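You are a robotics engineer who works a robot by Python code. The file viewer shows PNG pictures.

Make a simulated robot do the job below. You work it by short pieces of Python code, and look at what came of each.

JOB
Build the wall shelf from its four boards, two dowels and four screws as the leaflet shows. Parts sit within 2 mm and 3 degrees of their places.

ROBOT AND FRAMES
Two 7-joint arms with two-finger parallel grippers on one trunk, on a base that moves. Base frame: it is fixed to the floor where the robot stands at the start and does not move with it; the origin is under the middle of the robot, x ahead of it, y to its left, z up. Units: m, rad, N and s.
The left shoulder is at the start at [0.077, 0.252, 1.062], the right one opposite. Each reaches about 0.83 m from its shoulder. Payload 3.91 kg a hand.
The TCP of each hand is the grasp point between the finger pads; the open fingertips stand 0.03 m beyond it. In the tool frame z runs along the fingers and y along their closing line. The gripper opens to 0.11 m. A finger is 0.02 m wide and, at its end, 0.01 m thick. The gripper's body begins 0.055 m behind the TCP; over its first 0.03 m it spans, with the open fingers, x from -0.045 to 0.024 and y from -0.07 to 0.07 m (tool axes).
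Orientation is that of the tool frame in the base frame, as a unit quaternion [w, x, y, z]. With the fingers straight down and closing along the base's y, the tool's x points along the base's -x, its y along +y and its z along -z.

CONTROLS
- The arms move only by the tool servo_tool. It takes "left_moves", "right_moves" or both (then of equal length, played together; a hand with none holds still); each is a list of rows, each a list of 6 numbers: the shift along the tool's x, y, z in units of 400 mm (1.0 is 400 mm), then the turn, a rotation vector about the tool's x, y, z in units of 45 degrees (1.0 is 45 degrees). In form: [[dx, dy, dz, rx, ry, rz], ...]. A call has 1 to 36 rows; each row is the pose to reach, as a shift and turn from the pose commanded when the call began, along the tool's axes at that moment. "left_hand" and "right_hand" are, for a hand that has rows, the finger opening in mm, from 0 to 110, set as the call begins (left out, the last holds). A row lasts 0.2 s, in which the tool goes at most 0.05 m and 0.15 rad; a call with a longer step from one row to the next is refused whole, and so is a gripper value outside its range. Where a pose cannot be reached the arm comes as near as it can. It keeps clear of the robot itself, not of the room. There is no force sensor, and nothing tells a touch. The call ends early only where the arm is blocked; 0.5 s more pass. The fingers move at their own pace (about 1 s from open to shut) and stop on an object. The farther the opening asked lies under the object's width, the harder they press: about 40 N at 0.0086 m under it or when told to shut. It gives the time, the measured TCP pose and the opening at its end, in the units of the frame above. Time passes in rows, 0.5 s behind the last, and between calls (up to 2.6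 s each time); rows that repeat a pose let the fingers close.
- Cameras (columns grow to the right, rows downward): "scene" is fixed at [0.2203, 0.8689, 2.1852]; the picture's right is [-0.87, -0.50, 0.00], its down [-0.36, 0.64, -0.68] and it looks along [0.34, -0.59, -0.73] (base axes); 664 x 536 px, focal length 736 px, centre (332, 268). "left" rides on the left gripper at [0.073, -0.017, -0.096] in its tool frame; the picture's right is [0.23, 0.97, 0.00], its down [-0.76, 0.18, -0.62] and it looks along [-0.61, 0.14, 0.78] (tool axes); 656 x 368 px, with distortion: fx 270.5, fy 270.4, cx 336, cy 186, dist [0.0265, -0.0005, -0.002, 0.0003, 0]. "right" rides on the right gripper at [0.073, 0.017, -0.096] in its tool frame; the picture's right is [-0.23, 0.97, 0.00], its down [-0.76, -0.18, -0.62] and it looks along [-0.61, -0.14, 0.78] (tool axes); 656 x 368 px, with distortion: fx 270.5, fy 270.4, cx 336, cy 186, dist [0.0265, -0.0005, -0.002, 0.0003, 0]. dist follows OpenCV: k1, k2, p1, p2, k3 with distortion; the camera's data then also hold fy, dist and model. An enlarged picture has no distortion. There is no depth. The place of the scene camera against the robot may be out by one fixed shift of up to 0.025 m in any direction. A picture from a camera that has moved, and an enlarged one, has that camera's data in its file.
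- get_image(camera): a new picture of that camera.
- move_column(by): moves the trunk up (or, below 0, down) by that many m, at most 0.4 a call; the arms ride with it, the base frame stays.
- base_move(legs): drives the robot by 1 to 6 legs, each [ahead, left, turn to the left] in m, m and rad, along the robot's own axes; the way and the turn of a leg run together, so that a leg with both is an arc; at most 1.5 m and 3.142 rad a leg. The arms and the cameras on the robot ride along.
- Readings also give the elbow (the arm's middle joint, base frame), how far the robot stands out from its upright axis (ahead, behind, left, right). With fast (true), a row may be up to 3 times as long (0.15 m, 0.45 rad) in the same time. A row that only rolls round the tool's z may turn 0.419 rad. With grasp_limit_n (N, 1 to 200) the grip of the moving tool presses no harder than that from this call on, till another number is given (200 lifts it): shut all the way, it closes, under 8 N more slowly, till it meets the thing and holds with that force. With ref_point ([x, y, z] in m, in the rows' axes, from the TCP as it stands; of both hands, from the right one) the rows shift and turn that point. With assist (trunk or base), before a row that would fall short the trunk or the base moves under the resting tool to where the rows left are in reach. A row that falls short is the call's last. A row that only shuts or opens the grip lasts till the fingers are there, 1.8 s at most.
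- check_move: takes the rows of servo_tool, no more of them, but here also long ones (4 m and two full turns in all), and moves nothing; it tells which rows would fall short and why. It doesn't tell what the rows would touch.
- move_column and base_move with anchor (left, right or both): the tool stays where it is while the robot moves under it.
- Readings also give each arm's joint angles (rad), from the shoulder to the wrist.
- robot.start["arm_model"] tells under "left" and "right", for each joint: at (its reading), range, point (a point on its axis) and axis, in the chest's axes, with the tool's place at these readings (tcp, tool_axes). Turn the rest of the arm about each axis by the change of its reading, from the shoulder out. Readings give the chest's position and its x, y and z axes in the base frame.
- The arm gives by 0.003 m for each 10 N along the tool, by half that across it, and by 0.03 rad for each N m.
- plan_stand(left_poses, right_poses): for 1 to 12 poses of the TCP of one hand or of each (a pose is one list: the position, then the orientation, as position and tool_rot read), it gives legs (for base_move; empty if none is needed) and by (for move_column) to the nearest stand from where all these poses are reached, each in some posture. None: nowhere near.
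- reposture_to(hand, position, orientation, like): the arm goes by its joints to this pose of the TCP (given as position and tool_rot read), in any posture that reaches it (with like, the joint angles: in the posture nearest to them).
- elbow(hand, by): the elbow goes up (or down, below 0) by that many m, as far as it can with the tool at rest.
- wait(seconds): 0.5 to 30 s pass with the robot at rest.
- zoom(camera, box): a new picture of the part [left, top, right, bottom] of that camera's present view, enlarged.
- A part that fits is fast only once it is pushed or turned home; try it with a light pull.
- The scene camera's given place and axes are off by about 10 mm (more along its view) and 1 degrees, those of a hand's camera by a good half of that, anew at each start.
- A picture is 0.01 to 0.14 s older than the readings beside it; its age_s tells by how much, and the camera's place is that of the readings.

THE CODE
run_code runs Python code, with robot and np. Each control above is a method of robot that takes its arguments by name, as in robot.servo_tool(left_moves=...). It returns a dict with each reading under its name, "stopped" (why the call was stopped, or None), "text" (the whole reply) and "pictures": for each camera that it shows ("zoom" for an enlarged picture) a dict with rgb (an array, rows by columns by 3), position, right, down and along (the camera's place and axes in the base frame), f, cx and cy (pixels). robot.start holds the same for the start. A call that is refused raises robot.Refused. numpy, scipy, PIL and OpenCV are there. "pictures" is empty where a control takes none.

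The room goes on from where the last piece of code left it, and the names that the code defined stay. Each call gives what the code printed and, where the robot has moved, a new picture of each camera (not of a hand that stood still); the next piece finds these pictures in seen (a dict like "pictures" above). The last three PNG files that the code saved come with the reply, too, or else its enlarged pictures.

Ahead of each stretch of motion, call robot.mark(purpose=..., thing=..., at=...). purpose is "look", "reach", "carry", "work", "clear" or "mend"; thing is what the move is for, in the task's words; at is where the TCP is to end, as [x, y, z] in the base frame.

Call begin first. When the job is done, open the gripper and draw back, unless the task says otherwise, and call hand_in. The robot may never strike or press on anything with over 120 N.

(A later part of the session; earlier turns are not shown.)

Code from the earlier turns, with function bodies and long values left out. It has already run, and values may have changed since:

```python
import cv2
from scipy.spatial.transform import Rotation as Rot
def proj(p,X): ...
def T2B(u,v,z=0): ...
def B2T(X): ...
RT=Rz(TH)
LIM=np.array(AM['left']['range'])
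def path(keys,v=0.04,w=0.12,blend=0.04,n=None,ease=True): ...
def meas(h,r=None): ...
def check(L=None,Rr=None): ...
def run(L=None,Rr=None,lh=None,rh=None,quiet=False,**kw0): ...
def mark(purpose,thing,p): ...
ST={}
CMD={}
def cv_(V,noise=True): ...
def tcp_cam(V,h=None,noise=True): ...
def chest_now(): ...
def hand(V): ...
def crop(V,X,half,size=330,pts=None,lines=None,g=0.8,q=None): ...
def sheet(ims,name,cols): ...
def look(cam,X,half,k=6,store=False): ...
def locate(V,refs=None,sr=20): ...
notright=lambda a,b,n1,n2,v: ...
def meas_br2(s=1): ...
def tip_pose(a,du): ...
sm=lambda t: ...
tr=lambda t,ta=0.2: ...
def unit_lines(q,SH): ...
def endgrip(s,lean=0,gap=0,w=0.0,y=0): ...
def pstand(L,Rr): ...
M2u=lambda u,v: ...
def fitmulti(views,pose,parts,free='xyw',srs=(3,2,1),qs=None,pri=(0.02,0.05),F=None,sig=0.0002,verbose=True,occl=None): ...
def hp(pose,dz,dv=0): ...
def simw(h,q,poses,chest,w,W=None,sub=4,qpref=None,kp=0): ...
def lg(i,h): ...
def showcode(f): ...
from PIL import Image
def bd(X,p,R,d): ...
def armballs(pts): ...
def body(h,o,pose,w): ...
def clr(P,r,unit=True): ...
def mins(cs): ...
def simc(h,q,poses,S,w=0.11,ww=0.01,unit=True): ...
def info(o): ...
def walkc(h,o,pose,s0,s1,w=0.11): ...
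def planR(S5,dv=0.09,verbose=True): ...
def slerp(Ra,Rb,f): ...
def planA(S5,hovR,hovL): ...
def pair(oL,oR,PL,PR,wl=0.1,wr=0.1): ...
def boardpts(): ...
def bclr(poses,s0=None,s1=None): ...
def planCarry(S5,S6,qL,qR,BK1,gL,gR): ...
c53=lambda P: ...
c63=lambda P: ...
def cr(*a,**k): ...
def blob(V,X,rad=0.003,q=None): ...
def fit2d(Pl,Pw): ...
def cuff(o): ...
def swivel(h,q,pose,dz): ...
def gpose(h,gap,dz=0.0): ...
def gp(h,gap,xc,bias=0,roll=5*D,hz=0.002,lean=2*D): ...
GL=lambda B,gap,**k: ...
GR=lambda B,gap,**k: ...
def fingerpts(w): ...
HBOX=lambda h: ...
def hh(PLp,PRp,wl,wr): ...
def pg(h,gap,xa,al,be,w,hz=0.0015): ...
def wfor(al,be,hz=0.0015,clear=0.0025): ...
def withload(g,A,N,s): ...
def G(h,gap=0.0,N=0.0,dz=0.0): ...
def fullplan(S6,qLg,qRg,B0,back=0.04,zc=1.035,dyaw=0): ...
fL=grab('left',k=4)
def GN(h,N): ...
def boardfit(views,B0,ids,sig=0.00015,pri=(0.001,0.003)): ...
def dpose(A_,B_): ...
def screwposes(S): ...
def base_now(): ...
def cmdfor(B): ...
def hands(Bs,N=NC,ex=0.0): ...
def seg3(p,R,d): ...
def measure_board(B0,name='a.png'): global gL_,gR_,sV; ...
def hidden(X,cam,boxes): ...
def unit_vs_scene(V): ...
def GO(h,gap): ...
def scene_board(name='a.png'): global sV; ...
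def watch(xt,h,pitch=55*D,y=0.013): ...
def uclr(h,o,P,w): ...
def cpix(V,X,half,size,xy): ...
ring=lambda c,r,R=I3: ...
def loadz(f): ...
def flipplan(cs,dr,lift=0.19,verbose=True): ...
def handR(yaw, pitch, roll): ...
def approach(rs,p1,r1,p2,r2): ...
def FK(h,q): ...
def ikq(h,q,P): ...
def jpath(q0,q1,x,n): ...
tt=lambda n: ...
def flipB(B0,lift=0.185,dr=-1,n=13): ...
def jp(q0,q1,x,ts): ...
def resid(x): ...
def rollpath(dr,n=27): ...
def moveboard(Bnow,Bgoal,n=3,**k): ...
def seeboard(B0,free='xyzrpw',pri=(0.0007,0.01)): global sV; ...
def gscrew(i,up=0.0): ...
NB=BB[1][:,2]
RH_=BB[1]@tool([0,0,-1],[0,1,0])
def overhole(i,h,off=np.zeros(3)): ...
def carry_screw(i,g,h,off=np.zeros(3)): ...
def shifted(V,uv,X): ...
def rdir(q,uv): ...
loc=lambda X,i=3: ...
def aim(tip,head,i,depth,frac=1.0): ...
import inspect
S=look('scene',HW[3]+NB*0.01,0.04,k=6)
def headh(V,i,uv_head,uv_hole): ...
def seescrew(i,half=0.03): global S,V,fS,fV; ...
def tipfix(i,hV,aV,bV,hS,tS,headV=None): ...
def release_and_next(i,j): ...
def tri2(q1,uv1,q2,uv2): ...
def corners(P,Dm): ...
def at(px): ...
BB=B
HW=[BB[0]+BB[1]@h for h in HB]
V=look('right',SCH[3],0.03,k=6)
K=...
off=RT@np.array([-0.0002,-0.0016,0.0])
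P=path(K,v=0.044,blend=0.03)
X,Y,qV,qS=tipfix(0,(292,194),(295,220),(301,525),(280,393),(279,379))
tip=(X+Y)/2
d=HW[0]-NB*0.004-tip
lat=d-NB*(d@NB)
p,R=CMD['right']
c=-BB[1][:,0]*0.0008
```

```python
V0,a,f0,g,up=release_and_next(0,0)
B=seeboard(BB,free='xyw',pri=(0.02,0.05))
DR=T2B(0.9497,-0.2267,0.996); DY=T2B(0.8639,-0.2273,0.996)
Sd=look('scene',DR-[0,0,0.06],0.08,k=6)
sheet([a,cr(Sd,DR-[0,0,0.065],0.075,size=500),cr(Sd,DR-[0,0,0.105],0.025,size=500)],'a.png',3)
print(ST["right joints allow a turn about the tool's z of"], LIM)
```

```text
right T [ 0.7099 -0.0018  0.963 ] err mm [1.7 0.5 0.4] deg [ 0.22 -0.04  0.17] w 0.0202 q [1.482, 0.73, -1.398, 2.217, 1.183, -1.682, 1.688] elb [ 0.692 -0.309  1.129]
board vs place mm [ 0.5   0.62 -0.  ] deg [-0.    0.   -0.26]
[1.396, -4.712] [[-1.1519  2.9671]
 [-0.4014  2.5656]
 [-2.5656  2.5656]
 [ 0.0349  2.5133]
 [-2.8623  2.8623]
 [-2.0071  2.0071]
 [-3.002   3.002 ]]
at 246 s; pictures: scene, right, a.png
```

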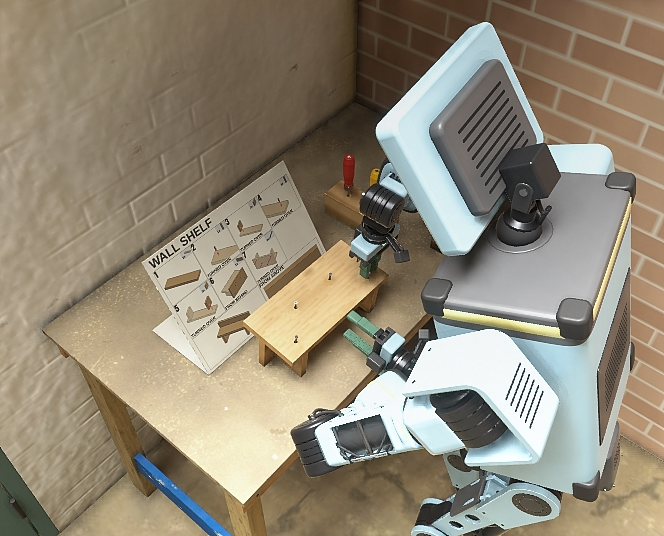

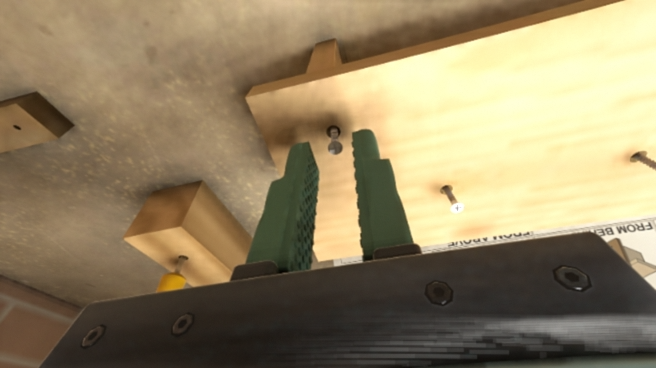

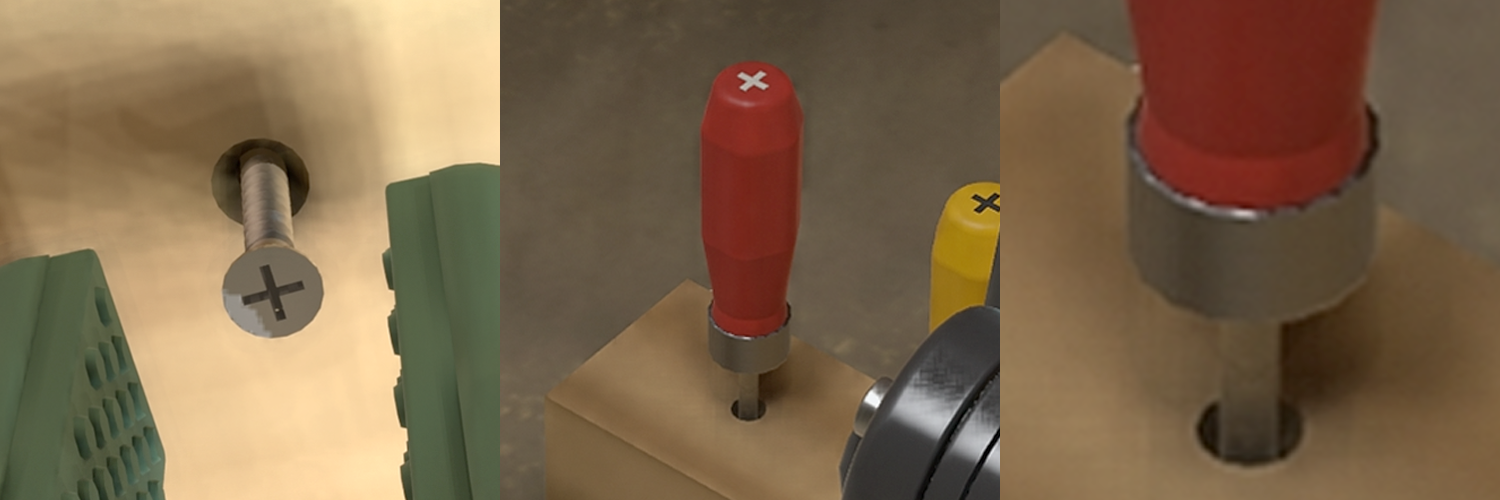

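View /workdir/runs/start0/leaf.png

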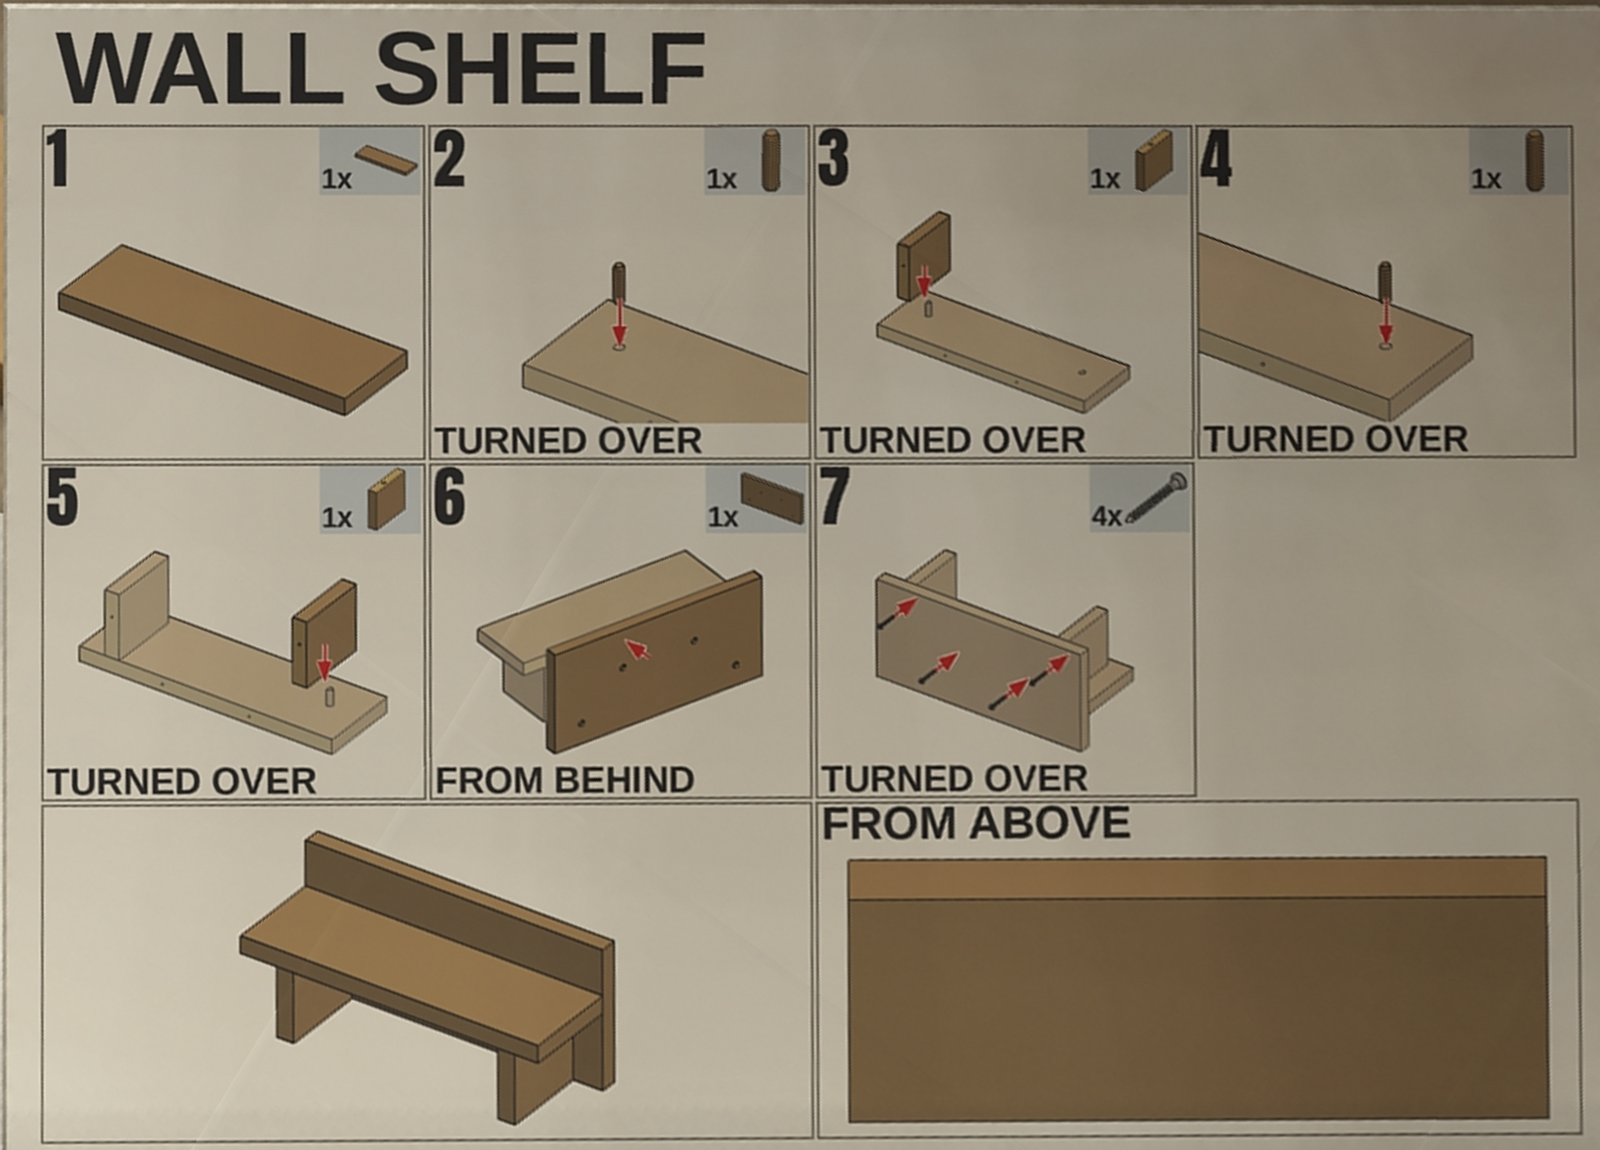

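```python
im,fd=crop(Sd,DR-[0,0,0.065],0.07,size=1000,g=0.7,lines=[(DR,DR-[0,0,0.126])])
Image.fromarray(im).save('a.png')
def redmid(V,Xtop,ax,ss,q=None,half=0.022):
    """edges of the red handle across its axis; returns rays (dirs) of left and right edge"""
    q=q or cv_(V); rgb=V['rgb'].astype(np.float32); out=[]
    for s in ss:
        c=Xtop-ax*s; v=c-q['position']; v/=np.linalg.norm(v); n=np.cross(ax,v); n/=np.linalg.norm(n)
        ts=np.linspace(-half,half,881); uv=proj(q,c+ts[:,None]*n).astype(np.float32)
        col=cv2.remap(rgb,uv[:,0][None],uv[:,1][None],cv2.INTER_LINEAR)[0]
        red=(col[:,0]-col[:,1])/(col[:,0]+col[:,1]+10)
        hi=np.median(red[400:480]); res=[]
        for sl,sg in ((slice(440,None,-1),-1),(slice(440,None),1)):
            rr=red[sl]; lo=np.median(rr[-60:]); k=np.argmax(rr<(hi+lo)/2); res.append(ts[sl][k])
        out.append((s,res[0],res[1],n))
    return out
o=redmid(Sd,DR,np.array([0,0,1.]),np.arange(0.005,0.1,0.005))
for s,a_,b_,n in o: print(round(s*1e3),round((a_+b_)/2*1e3,2),round((b_-a_)*1e3,2))
print(RT.T@o[0][3])
```

```text
5 -0.0 25.1
10 -0.23 27.85
15 -0.0 29.4
20 0.43 29.75
25 0.37 29.45
30 0.35 29.3
35 0.43 29.25
40 0.37 29.15
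45 0.3 29.0
50 0.28 29.05
55 0.35 28.7
60 0.5 28.1
65 0.37 26.65
70 0.32 25.15
75 0.28 23.75
80 0.12 22.35
85 0.02 21.45
90 -0.2 22.6
95 0.08 19.25
[0.7851 0.6193 0.    ]
at 246 s; pictures: a.png
```

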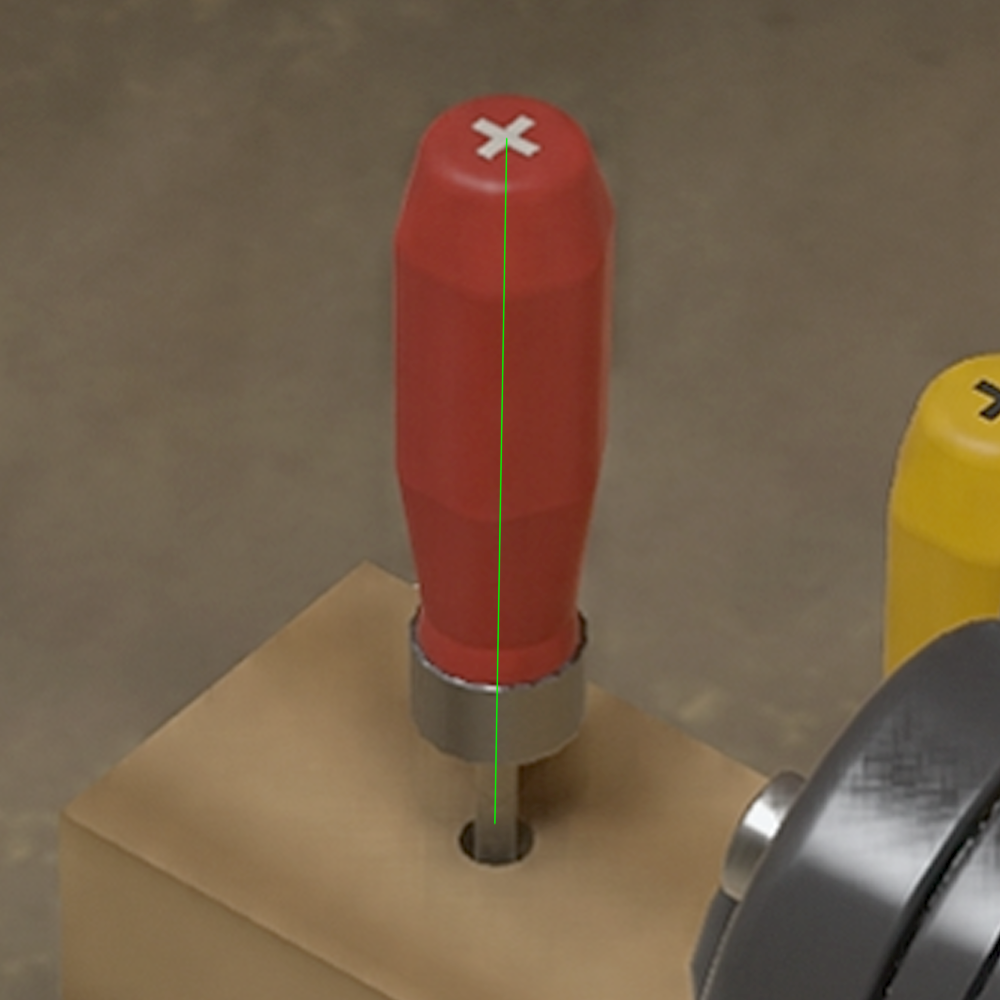

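```python
RV=RT@np.array([[-1,0,0],[0,1,0],[0,0,-1.]])
g=CMD['right']
pre=(DR+[0,0,0.045],RV)
K=[g,(g[0]+NB*0.035,g[1]),(np.r_[g[0][:2]*0.65+0.35*DR[:2],1.055],slerp(g[1],RV,0.45)),(DR+[0,0,0.06]+RT@np.array([-0.02,0.02,0]),RV),pre]
P=path(K,v=0.044,blend=0.03)
ck=check(None,P+[(DR-[0,0,0.04],RV)]); print(len(P),ck[:200])
o=simw('right',ST['right_joint angles'],P+[(DR-[0,0,0.04],RV)],chest_now(),0.0)
print(info(o),min(B2T(x[3][3])[1] for x in o))
for p_,_ in P: print(B2T(p_).round(3),end=' ')
# forearm against the yellow driver
print([ (B2T(x[3][3]).round(2),B2T(x[3][5]).round(2)) for x in o[-2:]])
```

```text
11 every row is in reach
q [ 1.54  0.9  -1.28  1.24  1.38 -1.55  0.54] elb [ 0.672 -0.36   1.159] reach 0.556 err 0.0000 limmargin 0.25 -0.37875057389793454
[ 0.707 -0.002  0.973] [ 0.71  -0.008  1.   ] [ 0.738 -0.032  1.019] [ 0.767 -0.058  1.038] [ 0.796 -0.084  1.054] [ 0.827 -0.113  1.055] [ 0.859 -0.142  1.055] [ 0.89  -0.171  1.056] [ 0.922 -0.199  1.055] [ 0.943 -0.22   1.046] [ 0.95  -0.227  1.041] [(array([ 0.68, -0.36,  1.19]), array([ 0.95, -0.23,  1.23])), (array([ 0.67, -0.36,  1.16]), array([ 0.95, -0.23,  1.15]))]
at 246 s; pictures: scene
```

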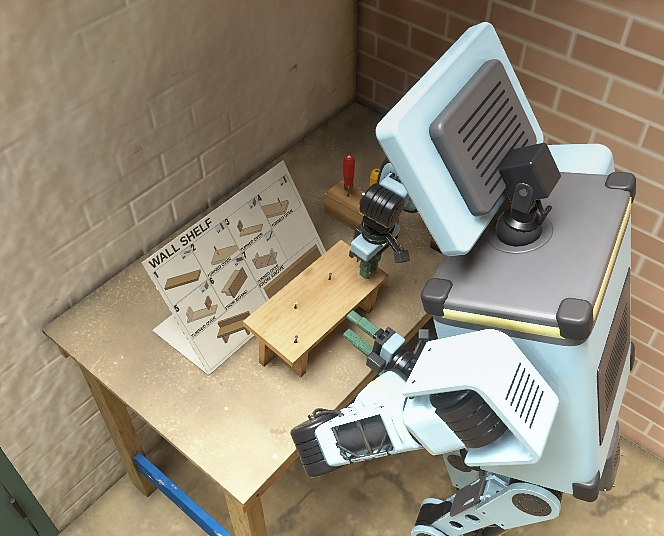

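```python
mark('reach','screwdriver',DR-[0,0,0.04])
r=run(None,P,rh=48,grasp_limit_n=200)
Vd=look('right',DR-[0,0,0.05],0.06,k=6)
Sd2=look('scene',DR-[0,0,0.03],0.09,k=6)
a,fv=crop(Vd,DR-[0,0,0.035],0.05,size=800,g=0.7,lines=[(DR,DR-[0,0,0.126])])
sheet([a,cr(Sd2,DR-[0,0,0.02],0.08,size=800)],'a.png',2)
```

```text
right T [ 0.9532 -0.2271  1.0401] err mm [ 3.5 -0.4 -0.9] deg [0.23 0.02 0.16] w 0.0483 q [1.655, 0.904, -1.213, 1.251, 1.395, -1.721, 0.545] elb [ 0.676 -0.361  1.191]
at 248 s; pictures: scene, right, a.png
```

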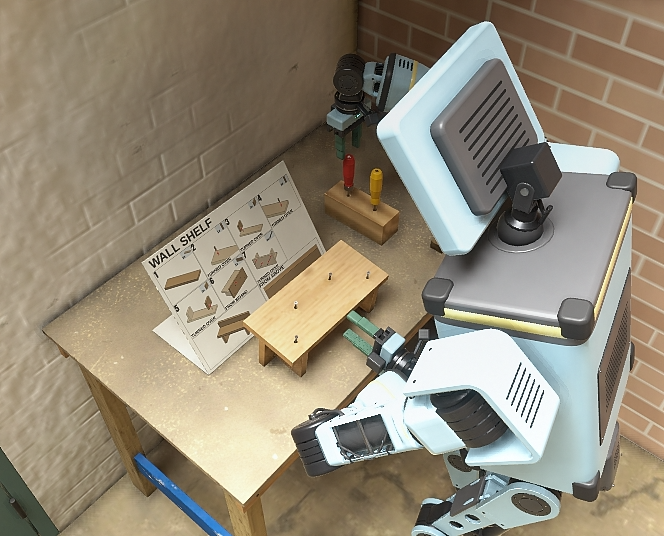

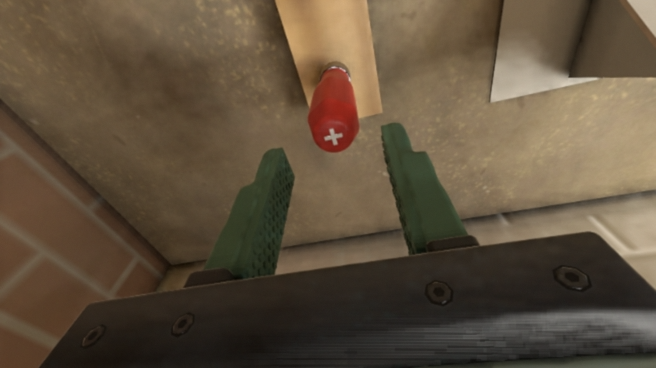

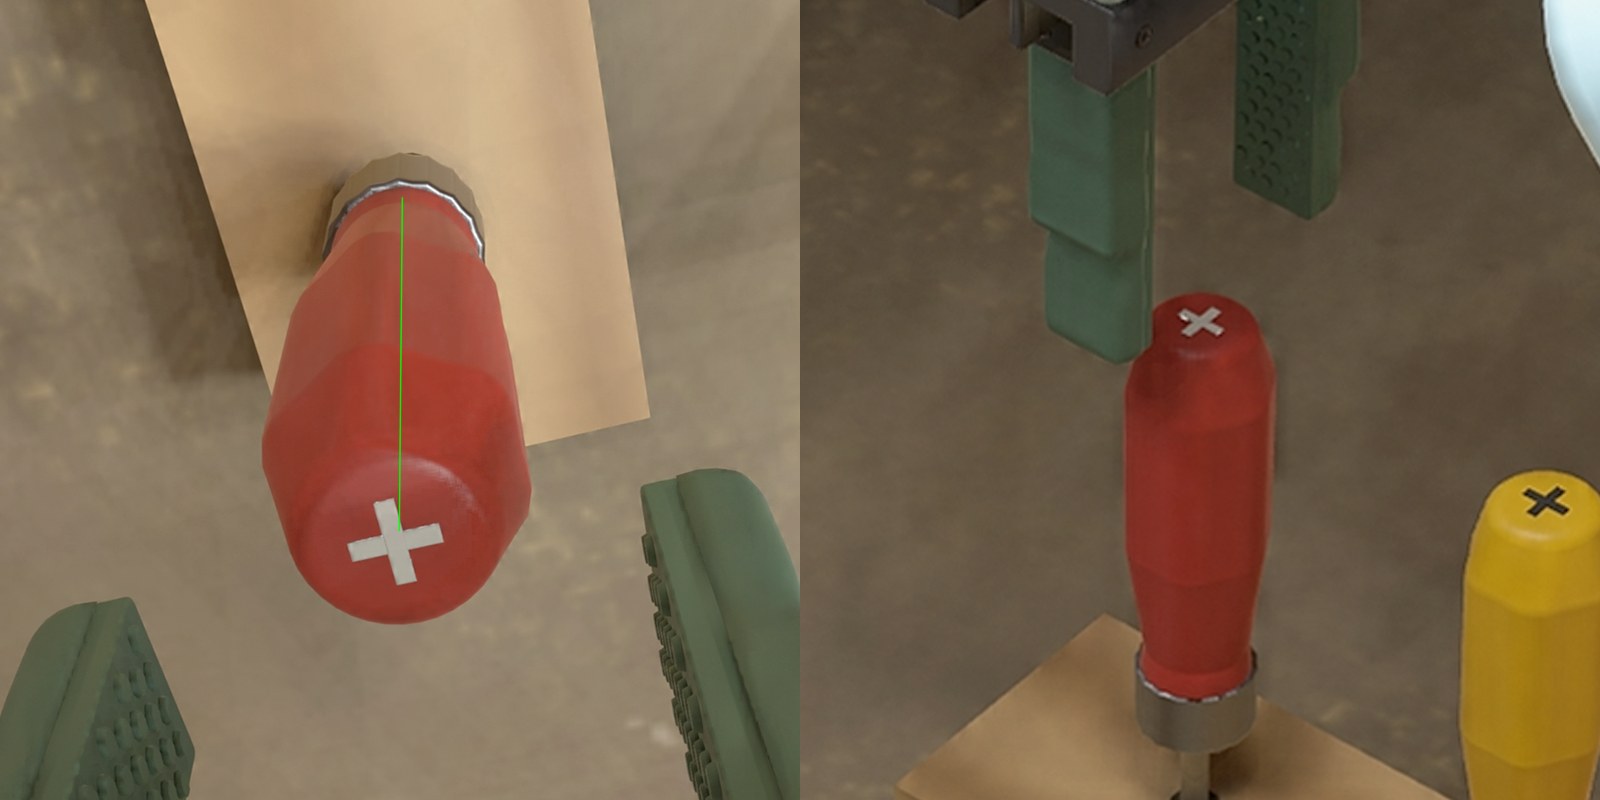

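```python
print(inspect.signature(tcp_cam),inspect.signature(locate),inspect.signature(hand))
qv=cv_(Vd)
top,gap=tri2(qv,fv((396,542)),cv_(Sd),fd((506,137)))
print(B2T(top),gap)
p,R=meas('right')[:2]
print('top in tool',R.T@(top-p)*1e3)
o=redmid(Vd,top,np.array([0,0,1.]),np.arange(0.005,0.1,0.005))
for s,a_,b_,n in o: print(round(s*1e3),round((a_+b_)/2*1e3,2),round((b_-a_)*1e3,2))
print(RT.T@o[0][3])
im,_=crop(Vd,DR-[0,0,0.03],0.03,size=900,g=1.0)
x=im[...,0].astype(float); x=cv2.GaussianBlur(x,(0,0),1.5); lo,hi=np.percentile(x[300:700,300:600],[1,99])
Image.fromarray(np.clip((x-lo)/(hi-lo)*255,0,255).astype(np.uint8)).save('a.png')
```

```text
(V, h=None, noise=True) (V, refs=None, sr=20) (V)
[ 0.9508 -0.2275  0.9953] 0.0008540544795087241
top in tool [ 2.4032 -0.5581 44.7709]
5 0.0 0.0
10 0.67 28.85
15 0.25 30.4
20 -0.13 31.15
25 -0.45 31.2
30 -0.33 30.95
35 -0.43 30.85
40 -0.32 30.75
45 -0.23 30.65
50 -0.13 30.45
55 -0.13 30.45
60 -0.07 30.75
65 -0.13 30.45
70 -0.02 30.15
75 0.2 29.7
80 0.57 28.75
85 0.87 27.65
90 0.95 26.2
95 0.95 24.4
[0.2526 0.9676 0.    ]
at 248 s; pictures: a.png
```

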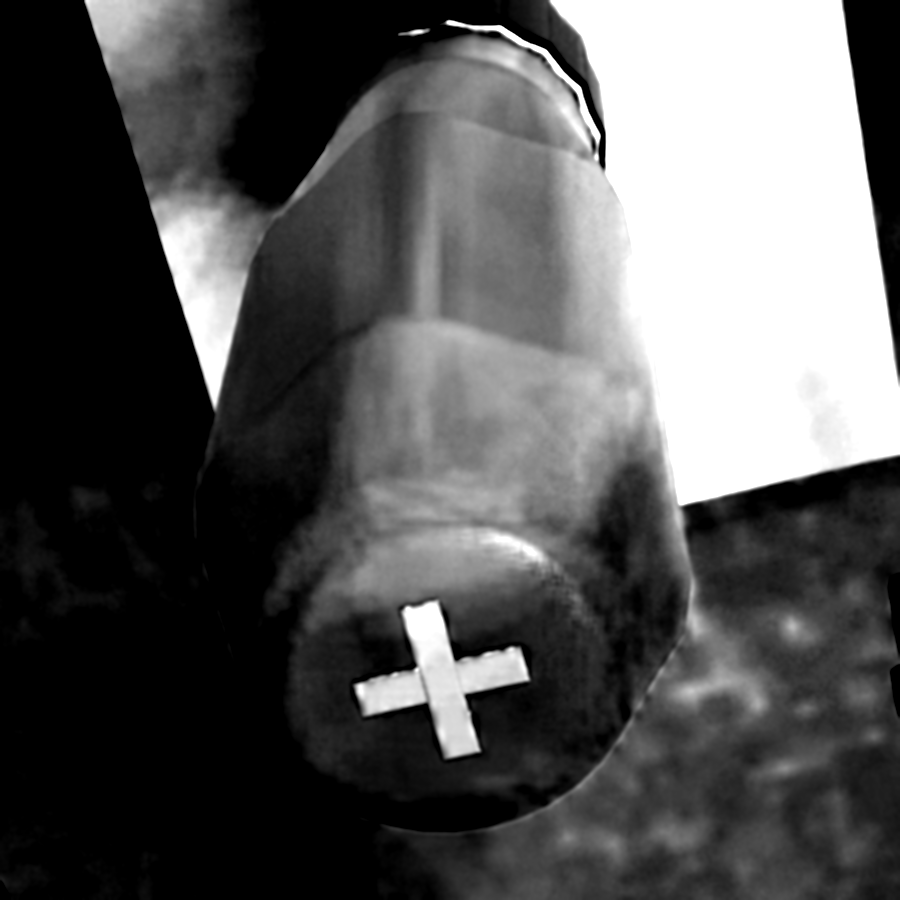

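```python
DTOP=top
gD=(DTOP-[0,0,0.040]-RT@np.array([0.0027,-0.0002,-0.001]),RV)
r=run(None,path([CMD['right'],gD],v=0.035))
Vd=look('right',DTOP-[0,0,0.05],0.06,k=6)
Sd2=look('scene',DTOP-[0,0,0.03],0.09,k=6)
a,fv=crop(Vd,DTOP-[0,0,0.045],0.05,size=800,g=0.7,lines=[(DTOP,DTOP-[0,0,0.126])])
p,R=meas('right')[:2]
fl=[(p+R@np.array([x,y,0.03]),p+R@np.array([x,y,-0.02])) for x in(-0.01,0.01) for y in (-0.024,0.024)]
sheet([a,cr(Sd2,DTOP-[0,0,0.04],0.06,size=800,lines=fl+[(DTOP,DTOP-[0,0,0.126])])],'a.png',2)
print(R.T@(DTOP-p)*1e3)
```

```text
right T [ 0.9495 -0.2277  0.9552] err mm [ 1.4 -0.5 -1.1] deg [ 0.12 -0.1   0.16] w 0.0483 q [1.527, 0.904, -1.267, 1.236, 1.37, -1.546, 0.536] elb [ 0.672 -0.364  1.156]
[ -1.4014   0.3436 -40.1249]
at 250 s; pictures: scene, right, a.png
```

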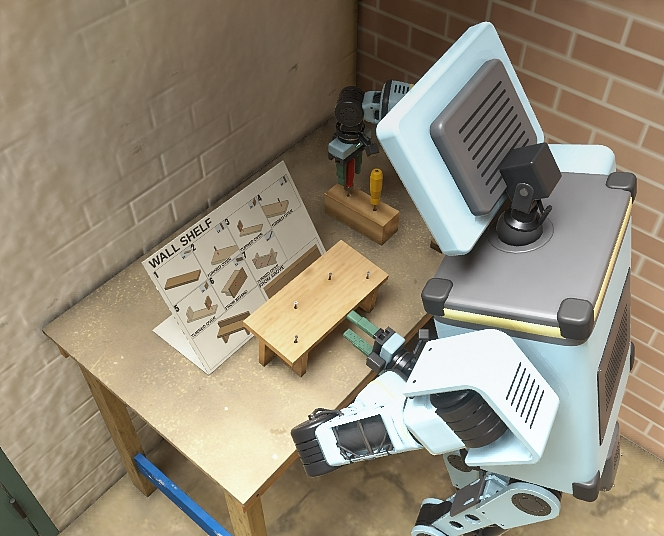

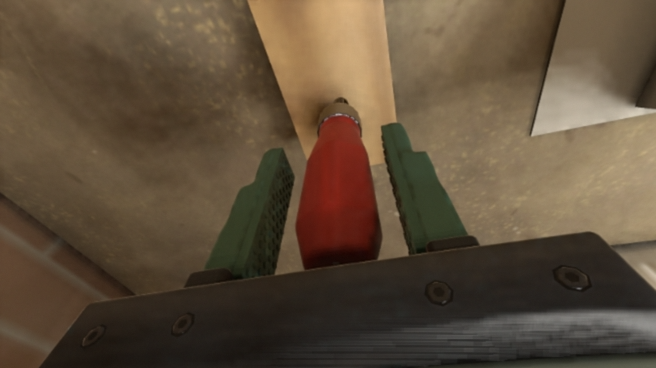

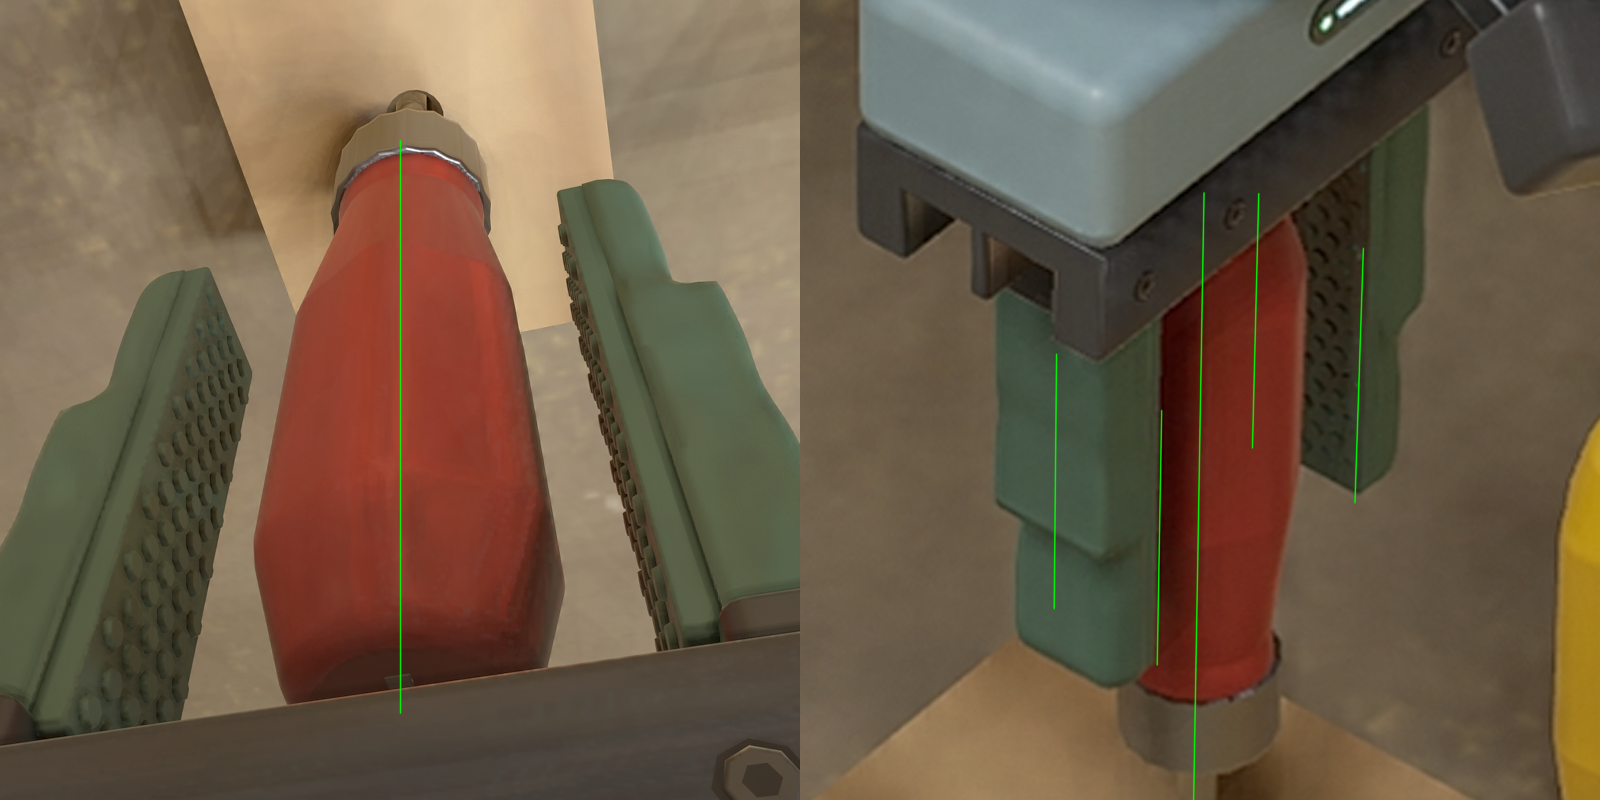

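```python
gD=(gD[0]+RT@np.array([0.0007,0.0005,0]),RV)
r=run(None,[gD]*4,rh=0)
Vd3=look('right',DTOP-[0,0,0.05],0.06,k=6)
Sd3=look('scene',DTOP-[0,0,0.06],0.09,k=6)
p,R=meas('right')[:2]; GD_meas=(p,R)
a,fv=crop(Vd3,DTOP-[0,0,0.045],0.05,size=800,g=0.7,lines=[(p-R[:,2]*0.04,p+R[:,2]*0.09)])
sheet([a,cr(Sd3,DTOP-[0,0,0.08],0.06,size=800,lines=[(p-R[:,2]*0.04,p+R[:,2]*0.09)])],'a.png',2)
print(R.T@(DTOP-p)*1e3)
```

```text
right T [ 0.9507 -0.2267  0.9559] err mm [ 1.9  0.1 -0.4] deg [ 0.24 -0.09  0.16] w 0.0271 q [1.529, 0.901, -1.265, 1.234, 1.37, -1.548, 0.539] elb [ 0.673 -0.36   1.159]
[ -0.1472  -0.6024 -39.4307]
at 251 s; pictures: scene, right, a.png
```

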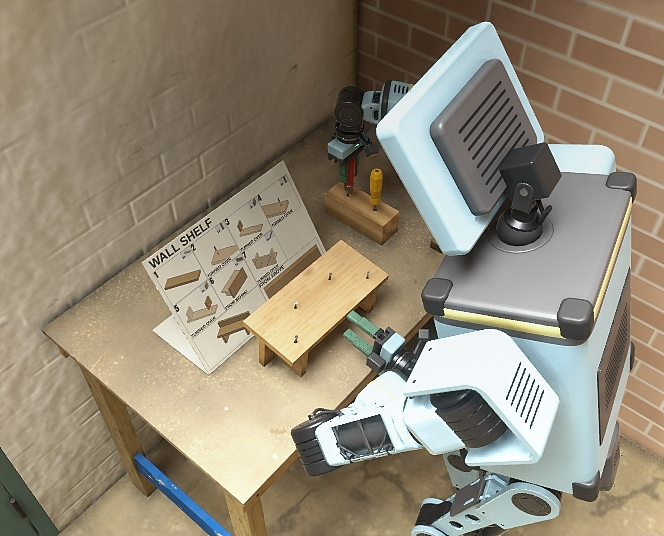

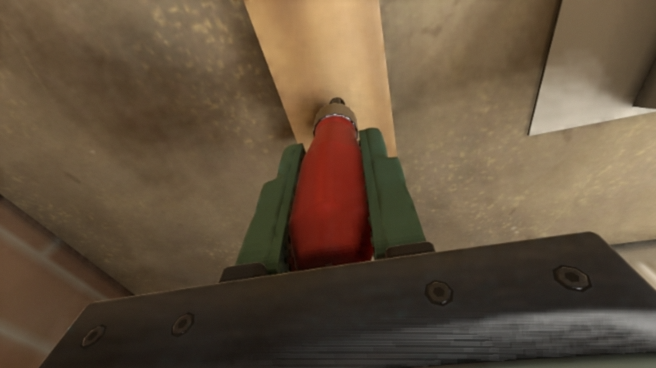

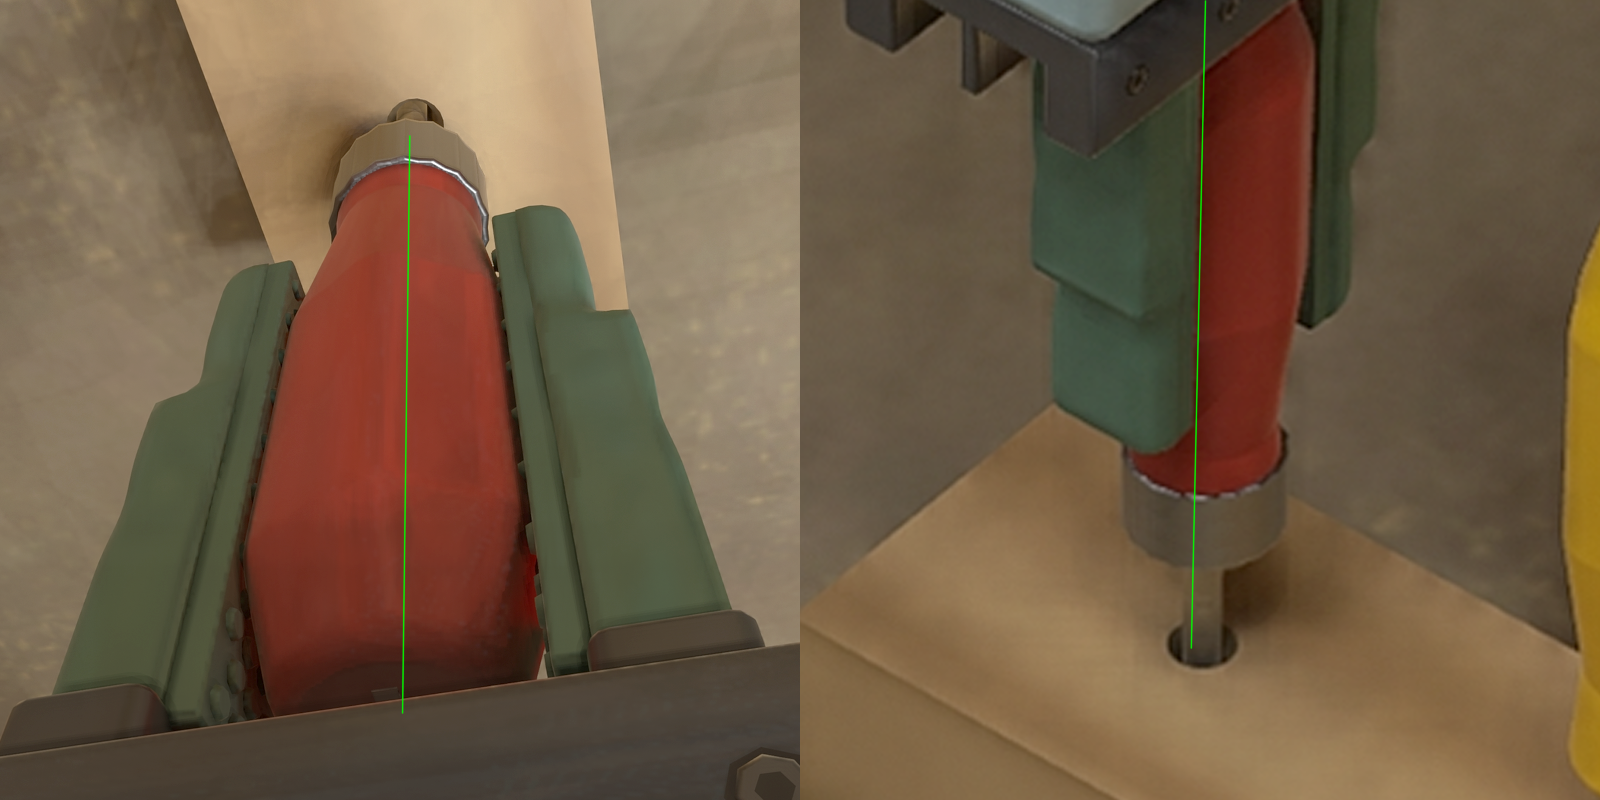

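```python
GD_cmd=CMD['right']
ims=[];FL={}
for i in (0,1,2):
    try:
        Lx=look('left',HW[i]+NB*0.01,0.03,k=6); a,f=crop(Lx,HW[i]+NB*0.01,0.02,size=500,pts=[HW[i],HW[i]+NB*0.02]); ims.append(a); FL[i]=(Lx,f)
    except Exception as e: print(i,e)
sheet(ims,'a.png',3)
def rollz(R,a): return R@Rot.from_rotvec([0,0,a]).as_matrix()
LD=0.156
def over(i,h,a): return (HW[i]+NB*(LD+h),rollz(RH_,a))
g=GD_cmd
e=over(1,0.03,-np.pi)
# orientation keys: untwisted slerp plus a growing roll
def okey(f,a): return rollz(slerp(RV,RH_,f),a)
K=[g,(g[0]+[0,0,0.085],RV),(g[0]+[0,0,0.13]+RT@np.array([-0.03,0.07,0]),okey(0.2,-0.9)),(T2B(0.84,-0.05,1.125),okey(0.6,-2.0)),(e[0]+NB*0.006,rollz(RH_,-2.9)),e]
P=path(K,v=0.044,w=0.14,blend=0.03)
ck=check(None,P); print(len(P),ck[:300])
o=simw('right',ST['right_joint angles'],P,chest_now(),0.0)
print(info(o),min(B2T(x[3][3])[1] for x in o))
for (p_,R_),x in zip(P,o): print(B2T(p_+R_[:,2]*LD).round(3),x[0].round(2))
```

```text
0 OpenCV(4.12.0) /io/opencv/modules/imgproc/src/imgwarp.cpp:1703: error: (-215:Assertion failed) !_map1.empty() in function 'remap'

27 every row is in reach
q [ 1.81  0.52 -1.3   1.95  1.5  -1.83 -1.48] elb [ 0.729 -0.239  1.216] reach 0.554 err 0.0000 limmargin 0.15 -0.3637057108499293
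[ 0.949 -0.227  0.811] [ 1.54  0.91 -1.26  1.25  1.37 -1.57  0.55]
[ 0.949 -0.227  0.843] [ 1.6   0.92 -1.25  1.27  1.39 -1.64  0.56]
[ 0.948 -0.226  0.882] [ 1.66  0.92 -1.23  1.28  1.41 -1.71  0.55]
[ 0.945 -0.216  0.892] [ 1.68  0.92 -1.23  1.31  1.41 -1.73  0.46]
[ 0.941 -0.206  0.899] [ 1.69  0.91 -1.23  1.35  1.42 -1.74  0.36]
[ 0.937 -0.195  0.906] [ 1.7   0.91 -1.24  1.38  1.43 -1.76  0.26]
[ 0.933 -0.185  0.913] [ 1.71  0.9  -1.24  1.4   1.43 -1.77  0.16]
[ 0.929 -0.174  0.919] [ 1.72  0.89 -1.24  1.43  1.44 -1.78  0.06]
[ 0.925 -0.163  0.926] [ 1.74  0.88 -1.24  1.45  1.45 -1.79 -0.04]
[ 0.919 -0.152  0.932] [ 1.75  0.87 -1.24  1.49  1.46 -1.8  -0.13]
[ 0.91  -0.139  0.937] [ 1.75  0.87 -1.24  1.53  1.47 -1.81 -0.21]
[ 0.901 -0.126  0.942] [ 1.76  0.86 -1.24  1.58  1.48 -1.82 -0.29]
[ 0.892 -0.113  0.947] [ 1.77  0.85 -1.24  1.62  1.49 -1.82 -0.38]
[ 0.883 -0.1    0.952] [ 1.78  0.83 -1.24  1.66  1.49 -1.83 -0.46]
[ 0.875 -0.086  0.957] [ 1.79  0.81 -1.24  1.69  1.5  -1.84 -0.54]
[ 0.866 -0.073  0.961] [ 1.79  0.8  -1.24  1.72  1.51 -1.85 -0.63]
[ 0.857 -0.059  0.966] [ 1.8   0.78 -1.24  1.75  1.52 -1.85 -0.71]
[ 0.847 -0.044  0.968] [ 1.81  0.75 -1.24  1.78  1.53 -1.85 -0.79]
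[ 0.834 -0.028  0.966] [ 1.81  0.72 -1.24  1.82  1.53 -1.85 -0.86]
[ 0.822 -0.012  0.964] [ 1.81  0.69 -1.25  1.86  1.53 -1.85 -0.93]
[0.81  0.005 0.961] [ 1.81  0.65 -1.26  1.88  1.53 -1.85 -1.  ]
[0.798 0.022 0.959] [ 1.81  0.61 -1.27  1.91  1.52 -1.85 -1.07]
[0.785 0.039 0.957] [ 1.81  0.57 -1.28  1.93  1.52 -1.84 -1.15]
[0.774 0.055 0.954] [ 1.81  0.52 -1.29  1.94  1.51 -1.84 -1.22]
[0.771 0.059 0.951] [ 1.81  0.51 -1.3   1.95  1.51 -1.83 -1.35]
[0.771 0.059 0.949] [ 1.81  0.52 -1.3   1.95  1.51 -1.83 -1.45]
[0.771 0.059 0.948] [ 1.81  0.52 -1.3   1.95  1.5  -1.83 -1.48]
at 251 s; pictures: scene, a.png
```

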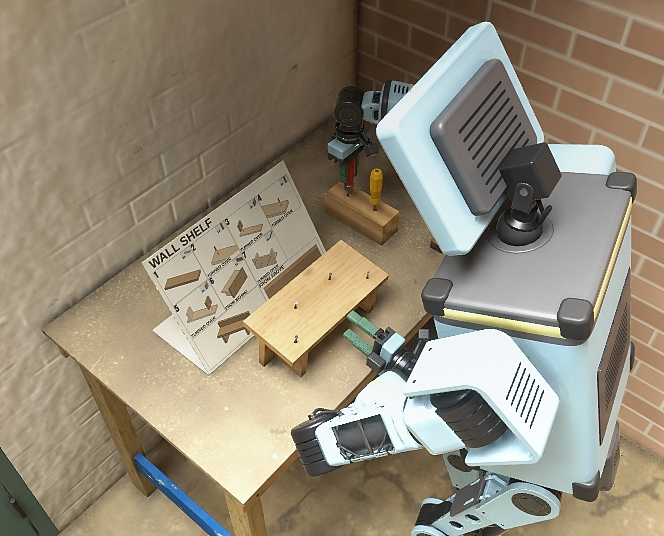

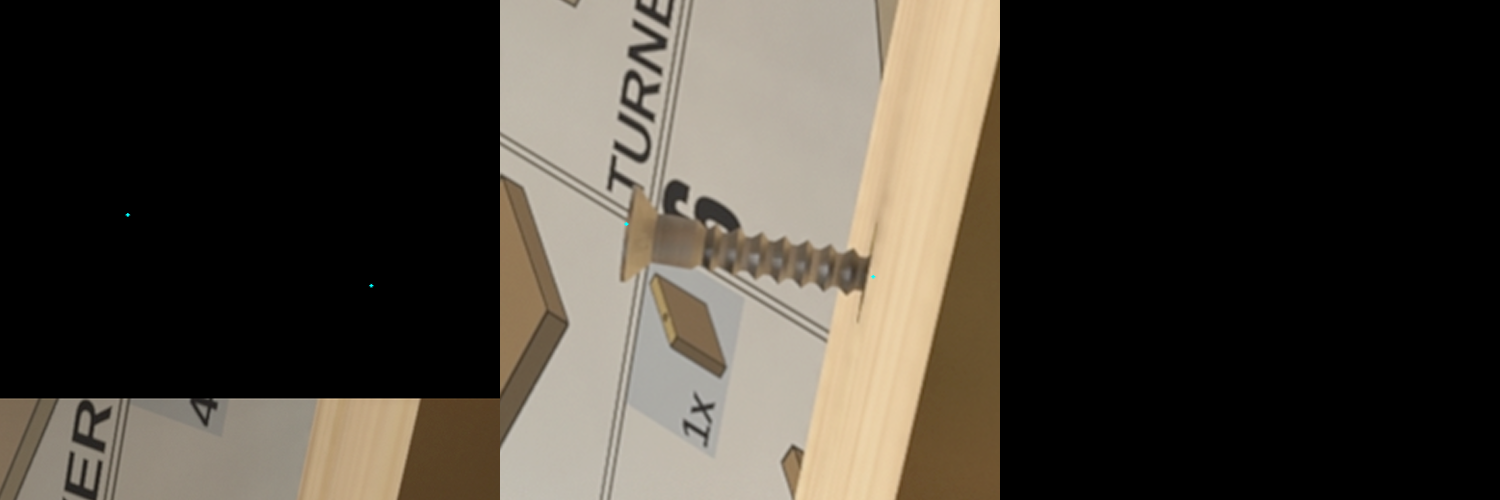

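```python
e=over(2,0.028,-np.pi/2)
K=[g,(g[0]+[0,0,0.09],RV),(g[0]+[0,0,0.14]+RT@np.array([-0.035,0.09,0]),okey(0.2,-0.4)),(T2B(0.815,0.06,1.122),okey(0.75,-1.2)),(e[0]+NB*0.01,e[1]),e]
P=path(K,v=0.044,w=0.14,blend=0.03)
ck=check(None,P); print(len(P),ck[:300])
o=simw('right',ST['right_joint angles'],P,chest_now(),0.0)
print(info(o),min(B2T(x[3][3])[1] for x in o))
for (p_,R_),x in zip(P,o): print(B2T(p_+R_[:,2]*LD).round(3),x[0].round(2))
print(B2T(HW[1]),B2T(HW[2]))
```

```text
16 every row is in reach
q [ 1.82  0.19 -1.33  1.63  1.43 -1.82  0.09] elb [ 0.733 -0.13   1.219] reach 0.554 err 0.0000 limmargin 0.15 -0.36370972606703456
[ 0.949 -0.227  0.811] [ 1.55  0.91 -1.26  1.25  1.37 -1.57  0.55]
[ 0.949 -0.227  0.843] [ 1.6   0.92 -1.25  1.27  1.39 -1.64  0.56]
[ 0.948 -0.225  0.884] [ 1.66  0.92 -1.23  1.28  1.41 -1.72  0.56]
[ 0.939 -0.199  0.906] [ 1.7   0.9  -1.23  1.36  1.42 -1.76  0.53]
[ 0.928 -0.168  0.923] [ 1.72  0.88 -1.22  1.43  1.44 -1.79  0.49]
[ 0.917 -0.137  0.939] [ 1.75  0.84 -1.22  1.48  1.46 -1.82  0.45]
[ 0.902 -0.104  0.945] [ 1.76  0.8  -1.22  1.55  1.46 -1.83  0.43]
[ 0.887 -0.071  0.949] [ 1.77  0.75 -1.23  1.61  1.47 -1.84  0.4 ]
[ 0.872 -0.037  0.954] [ 1.78  0.69 -1.23  1.65  1.48 -1.85  0.36]
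[ 0.857 -0.003  0.958] [ 1.79  0.62 -1.24  1.68  1.48 -1.86  0.32]
[0.842 0.031 0.963] [ 1.8   0.55 -1.25  1.69  1.48 -1.86  0.28]
[0.825 0.066 0.966] [ 1.82  0.46 -1.26  1.69  1.48 -1.86  0.23]
[0.807 0.103 0.962] [ 1.82  0.37 -1.28  1.69  1.47 -1.85  0.19]
[0.787 0.141 0.959] [ 1.83  0.27 -1.3   1.66  1.46 -1.84  0.14]
[0.776 0.165 0.952] [ 1.83  0.2  -1.32  1.63  1.44 -1.83  0.1 ]
[0.774 0.169 0.946] [ 1.82  0.19 -1.33  1.63  1.43 -1.82  0.09]
[0.7747 0.0593 0.9181] [0.7774 0.1693 0.9181]
at 251 s; pictures: scene
```

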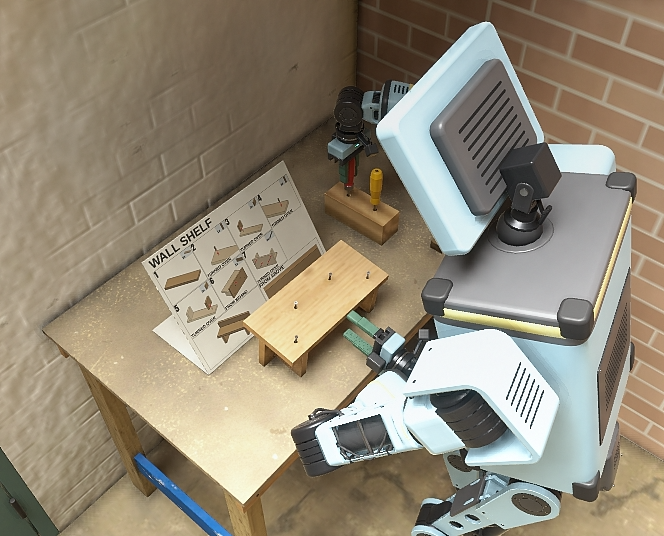

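```python
mark('carry','screwdriver',e[0])
r=run(None,P)
def see3(i,h,half=0.018,size=500,left=True):
    global V,S,Lv,fV,fS,fL
    X=HW[i]+NB*h
    V=look('right',X,0.035,k=6); S=look('scene',X,0.035,k=6)
    a,fV=crop(V,X,half,size=size); b,fS=crop(S,X,half,size=size); ims=[a,b]
    if left:
        Lv=look('left',X,0.035,k=6); c,fL=crop(Lv,X,half,size=size); ims.append(c)
    sheet(ims,'a.png',len(ims))
see3(2,0.024,0.026,size=600)
```

```text
right T [0.7557 0.1686 1.1   ] err mm [ 0.3 -1.2 -0.8] deg [ 0.02  0.17 -0.01] w 0.0271 q [1.899, 0.206, -1.428, 1.634, 1.51, -1.735, 0.101] elb [ 0.733 -0.136  1.24 ]
at 255 s; pictures: scene, right, a.png
```

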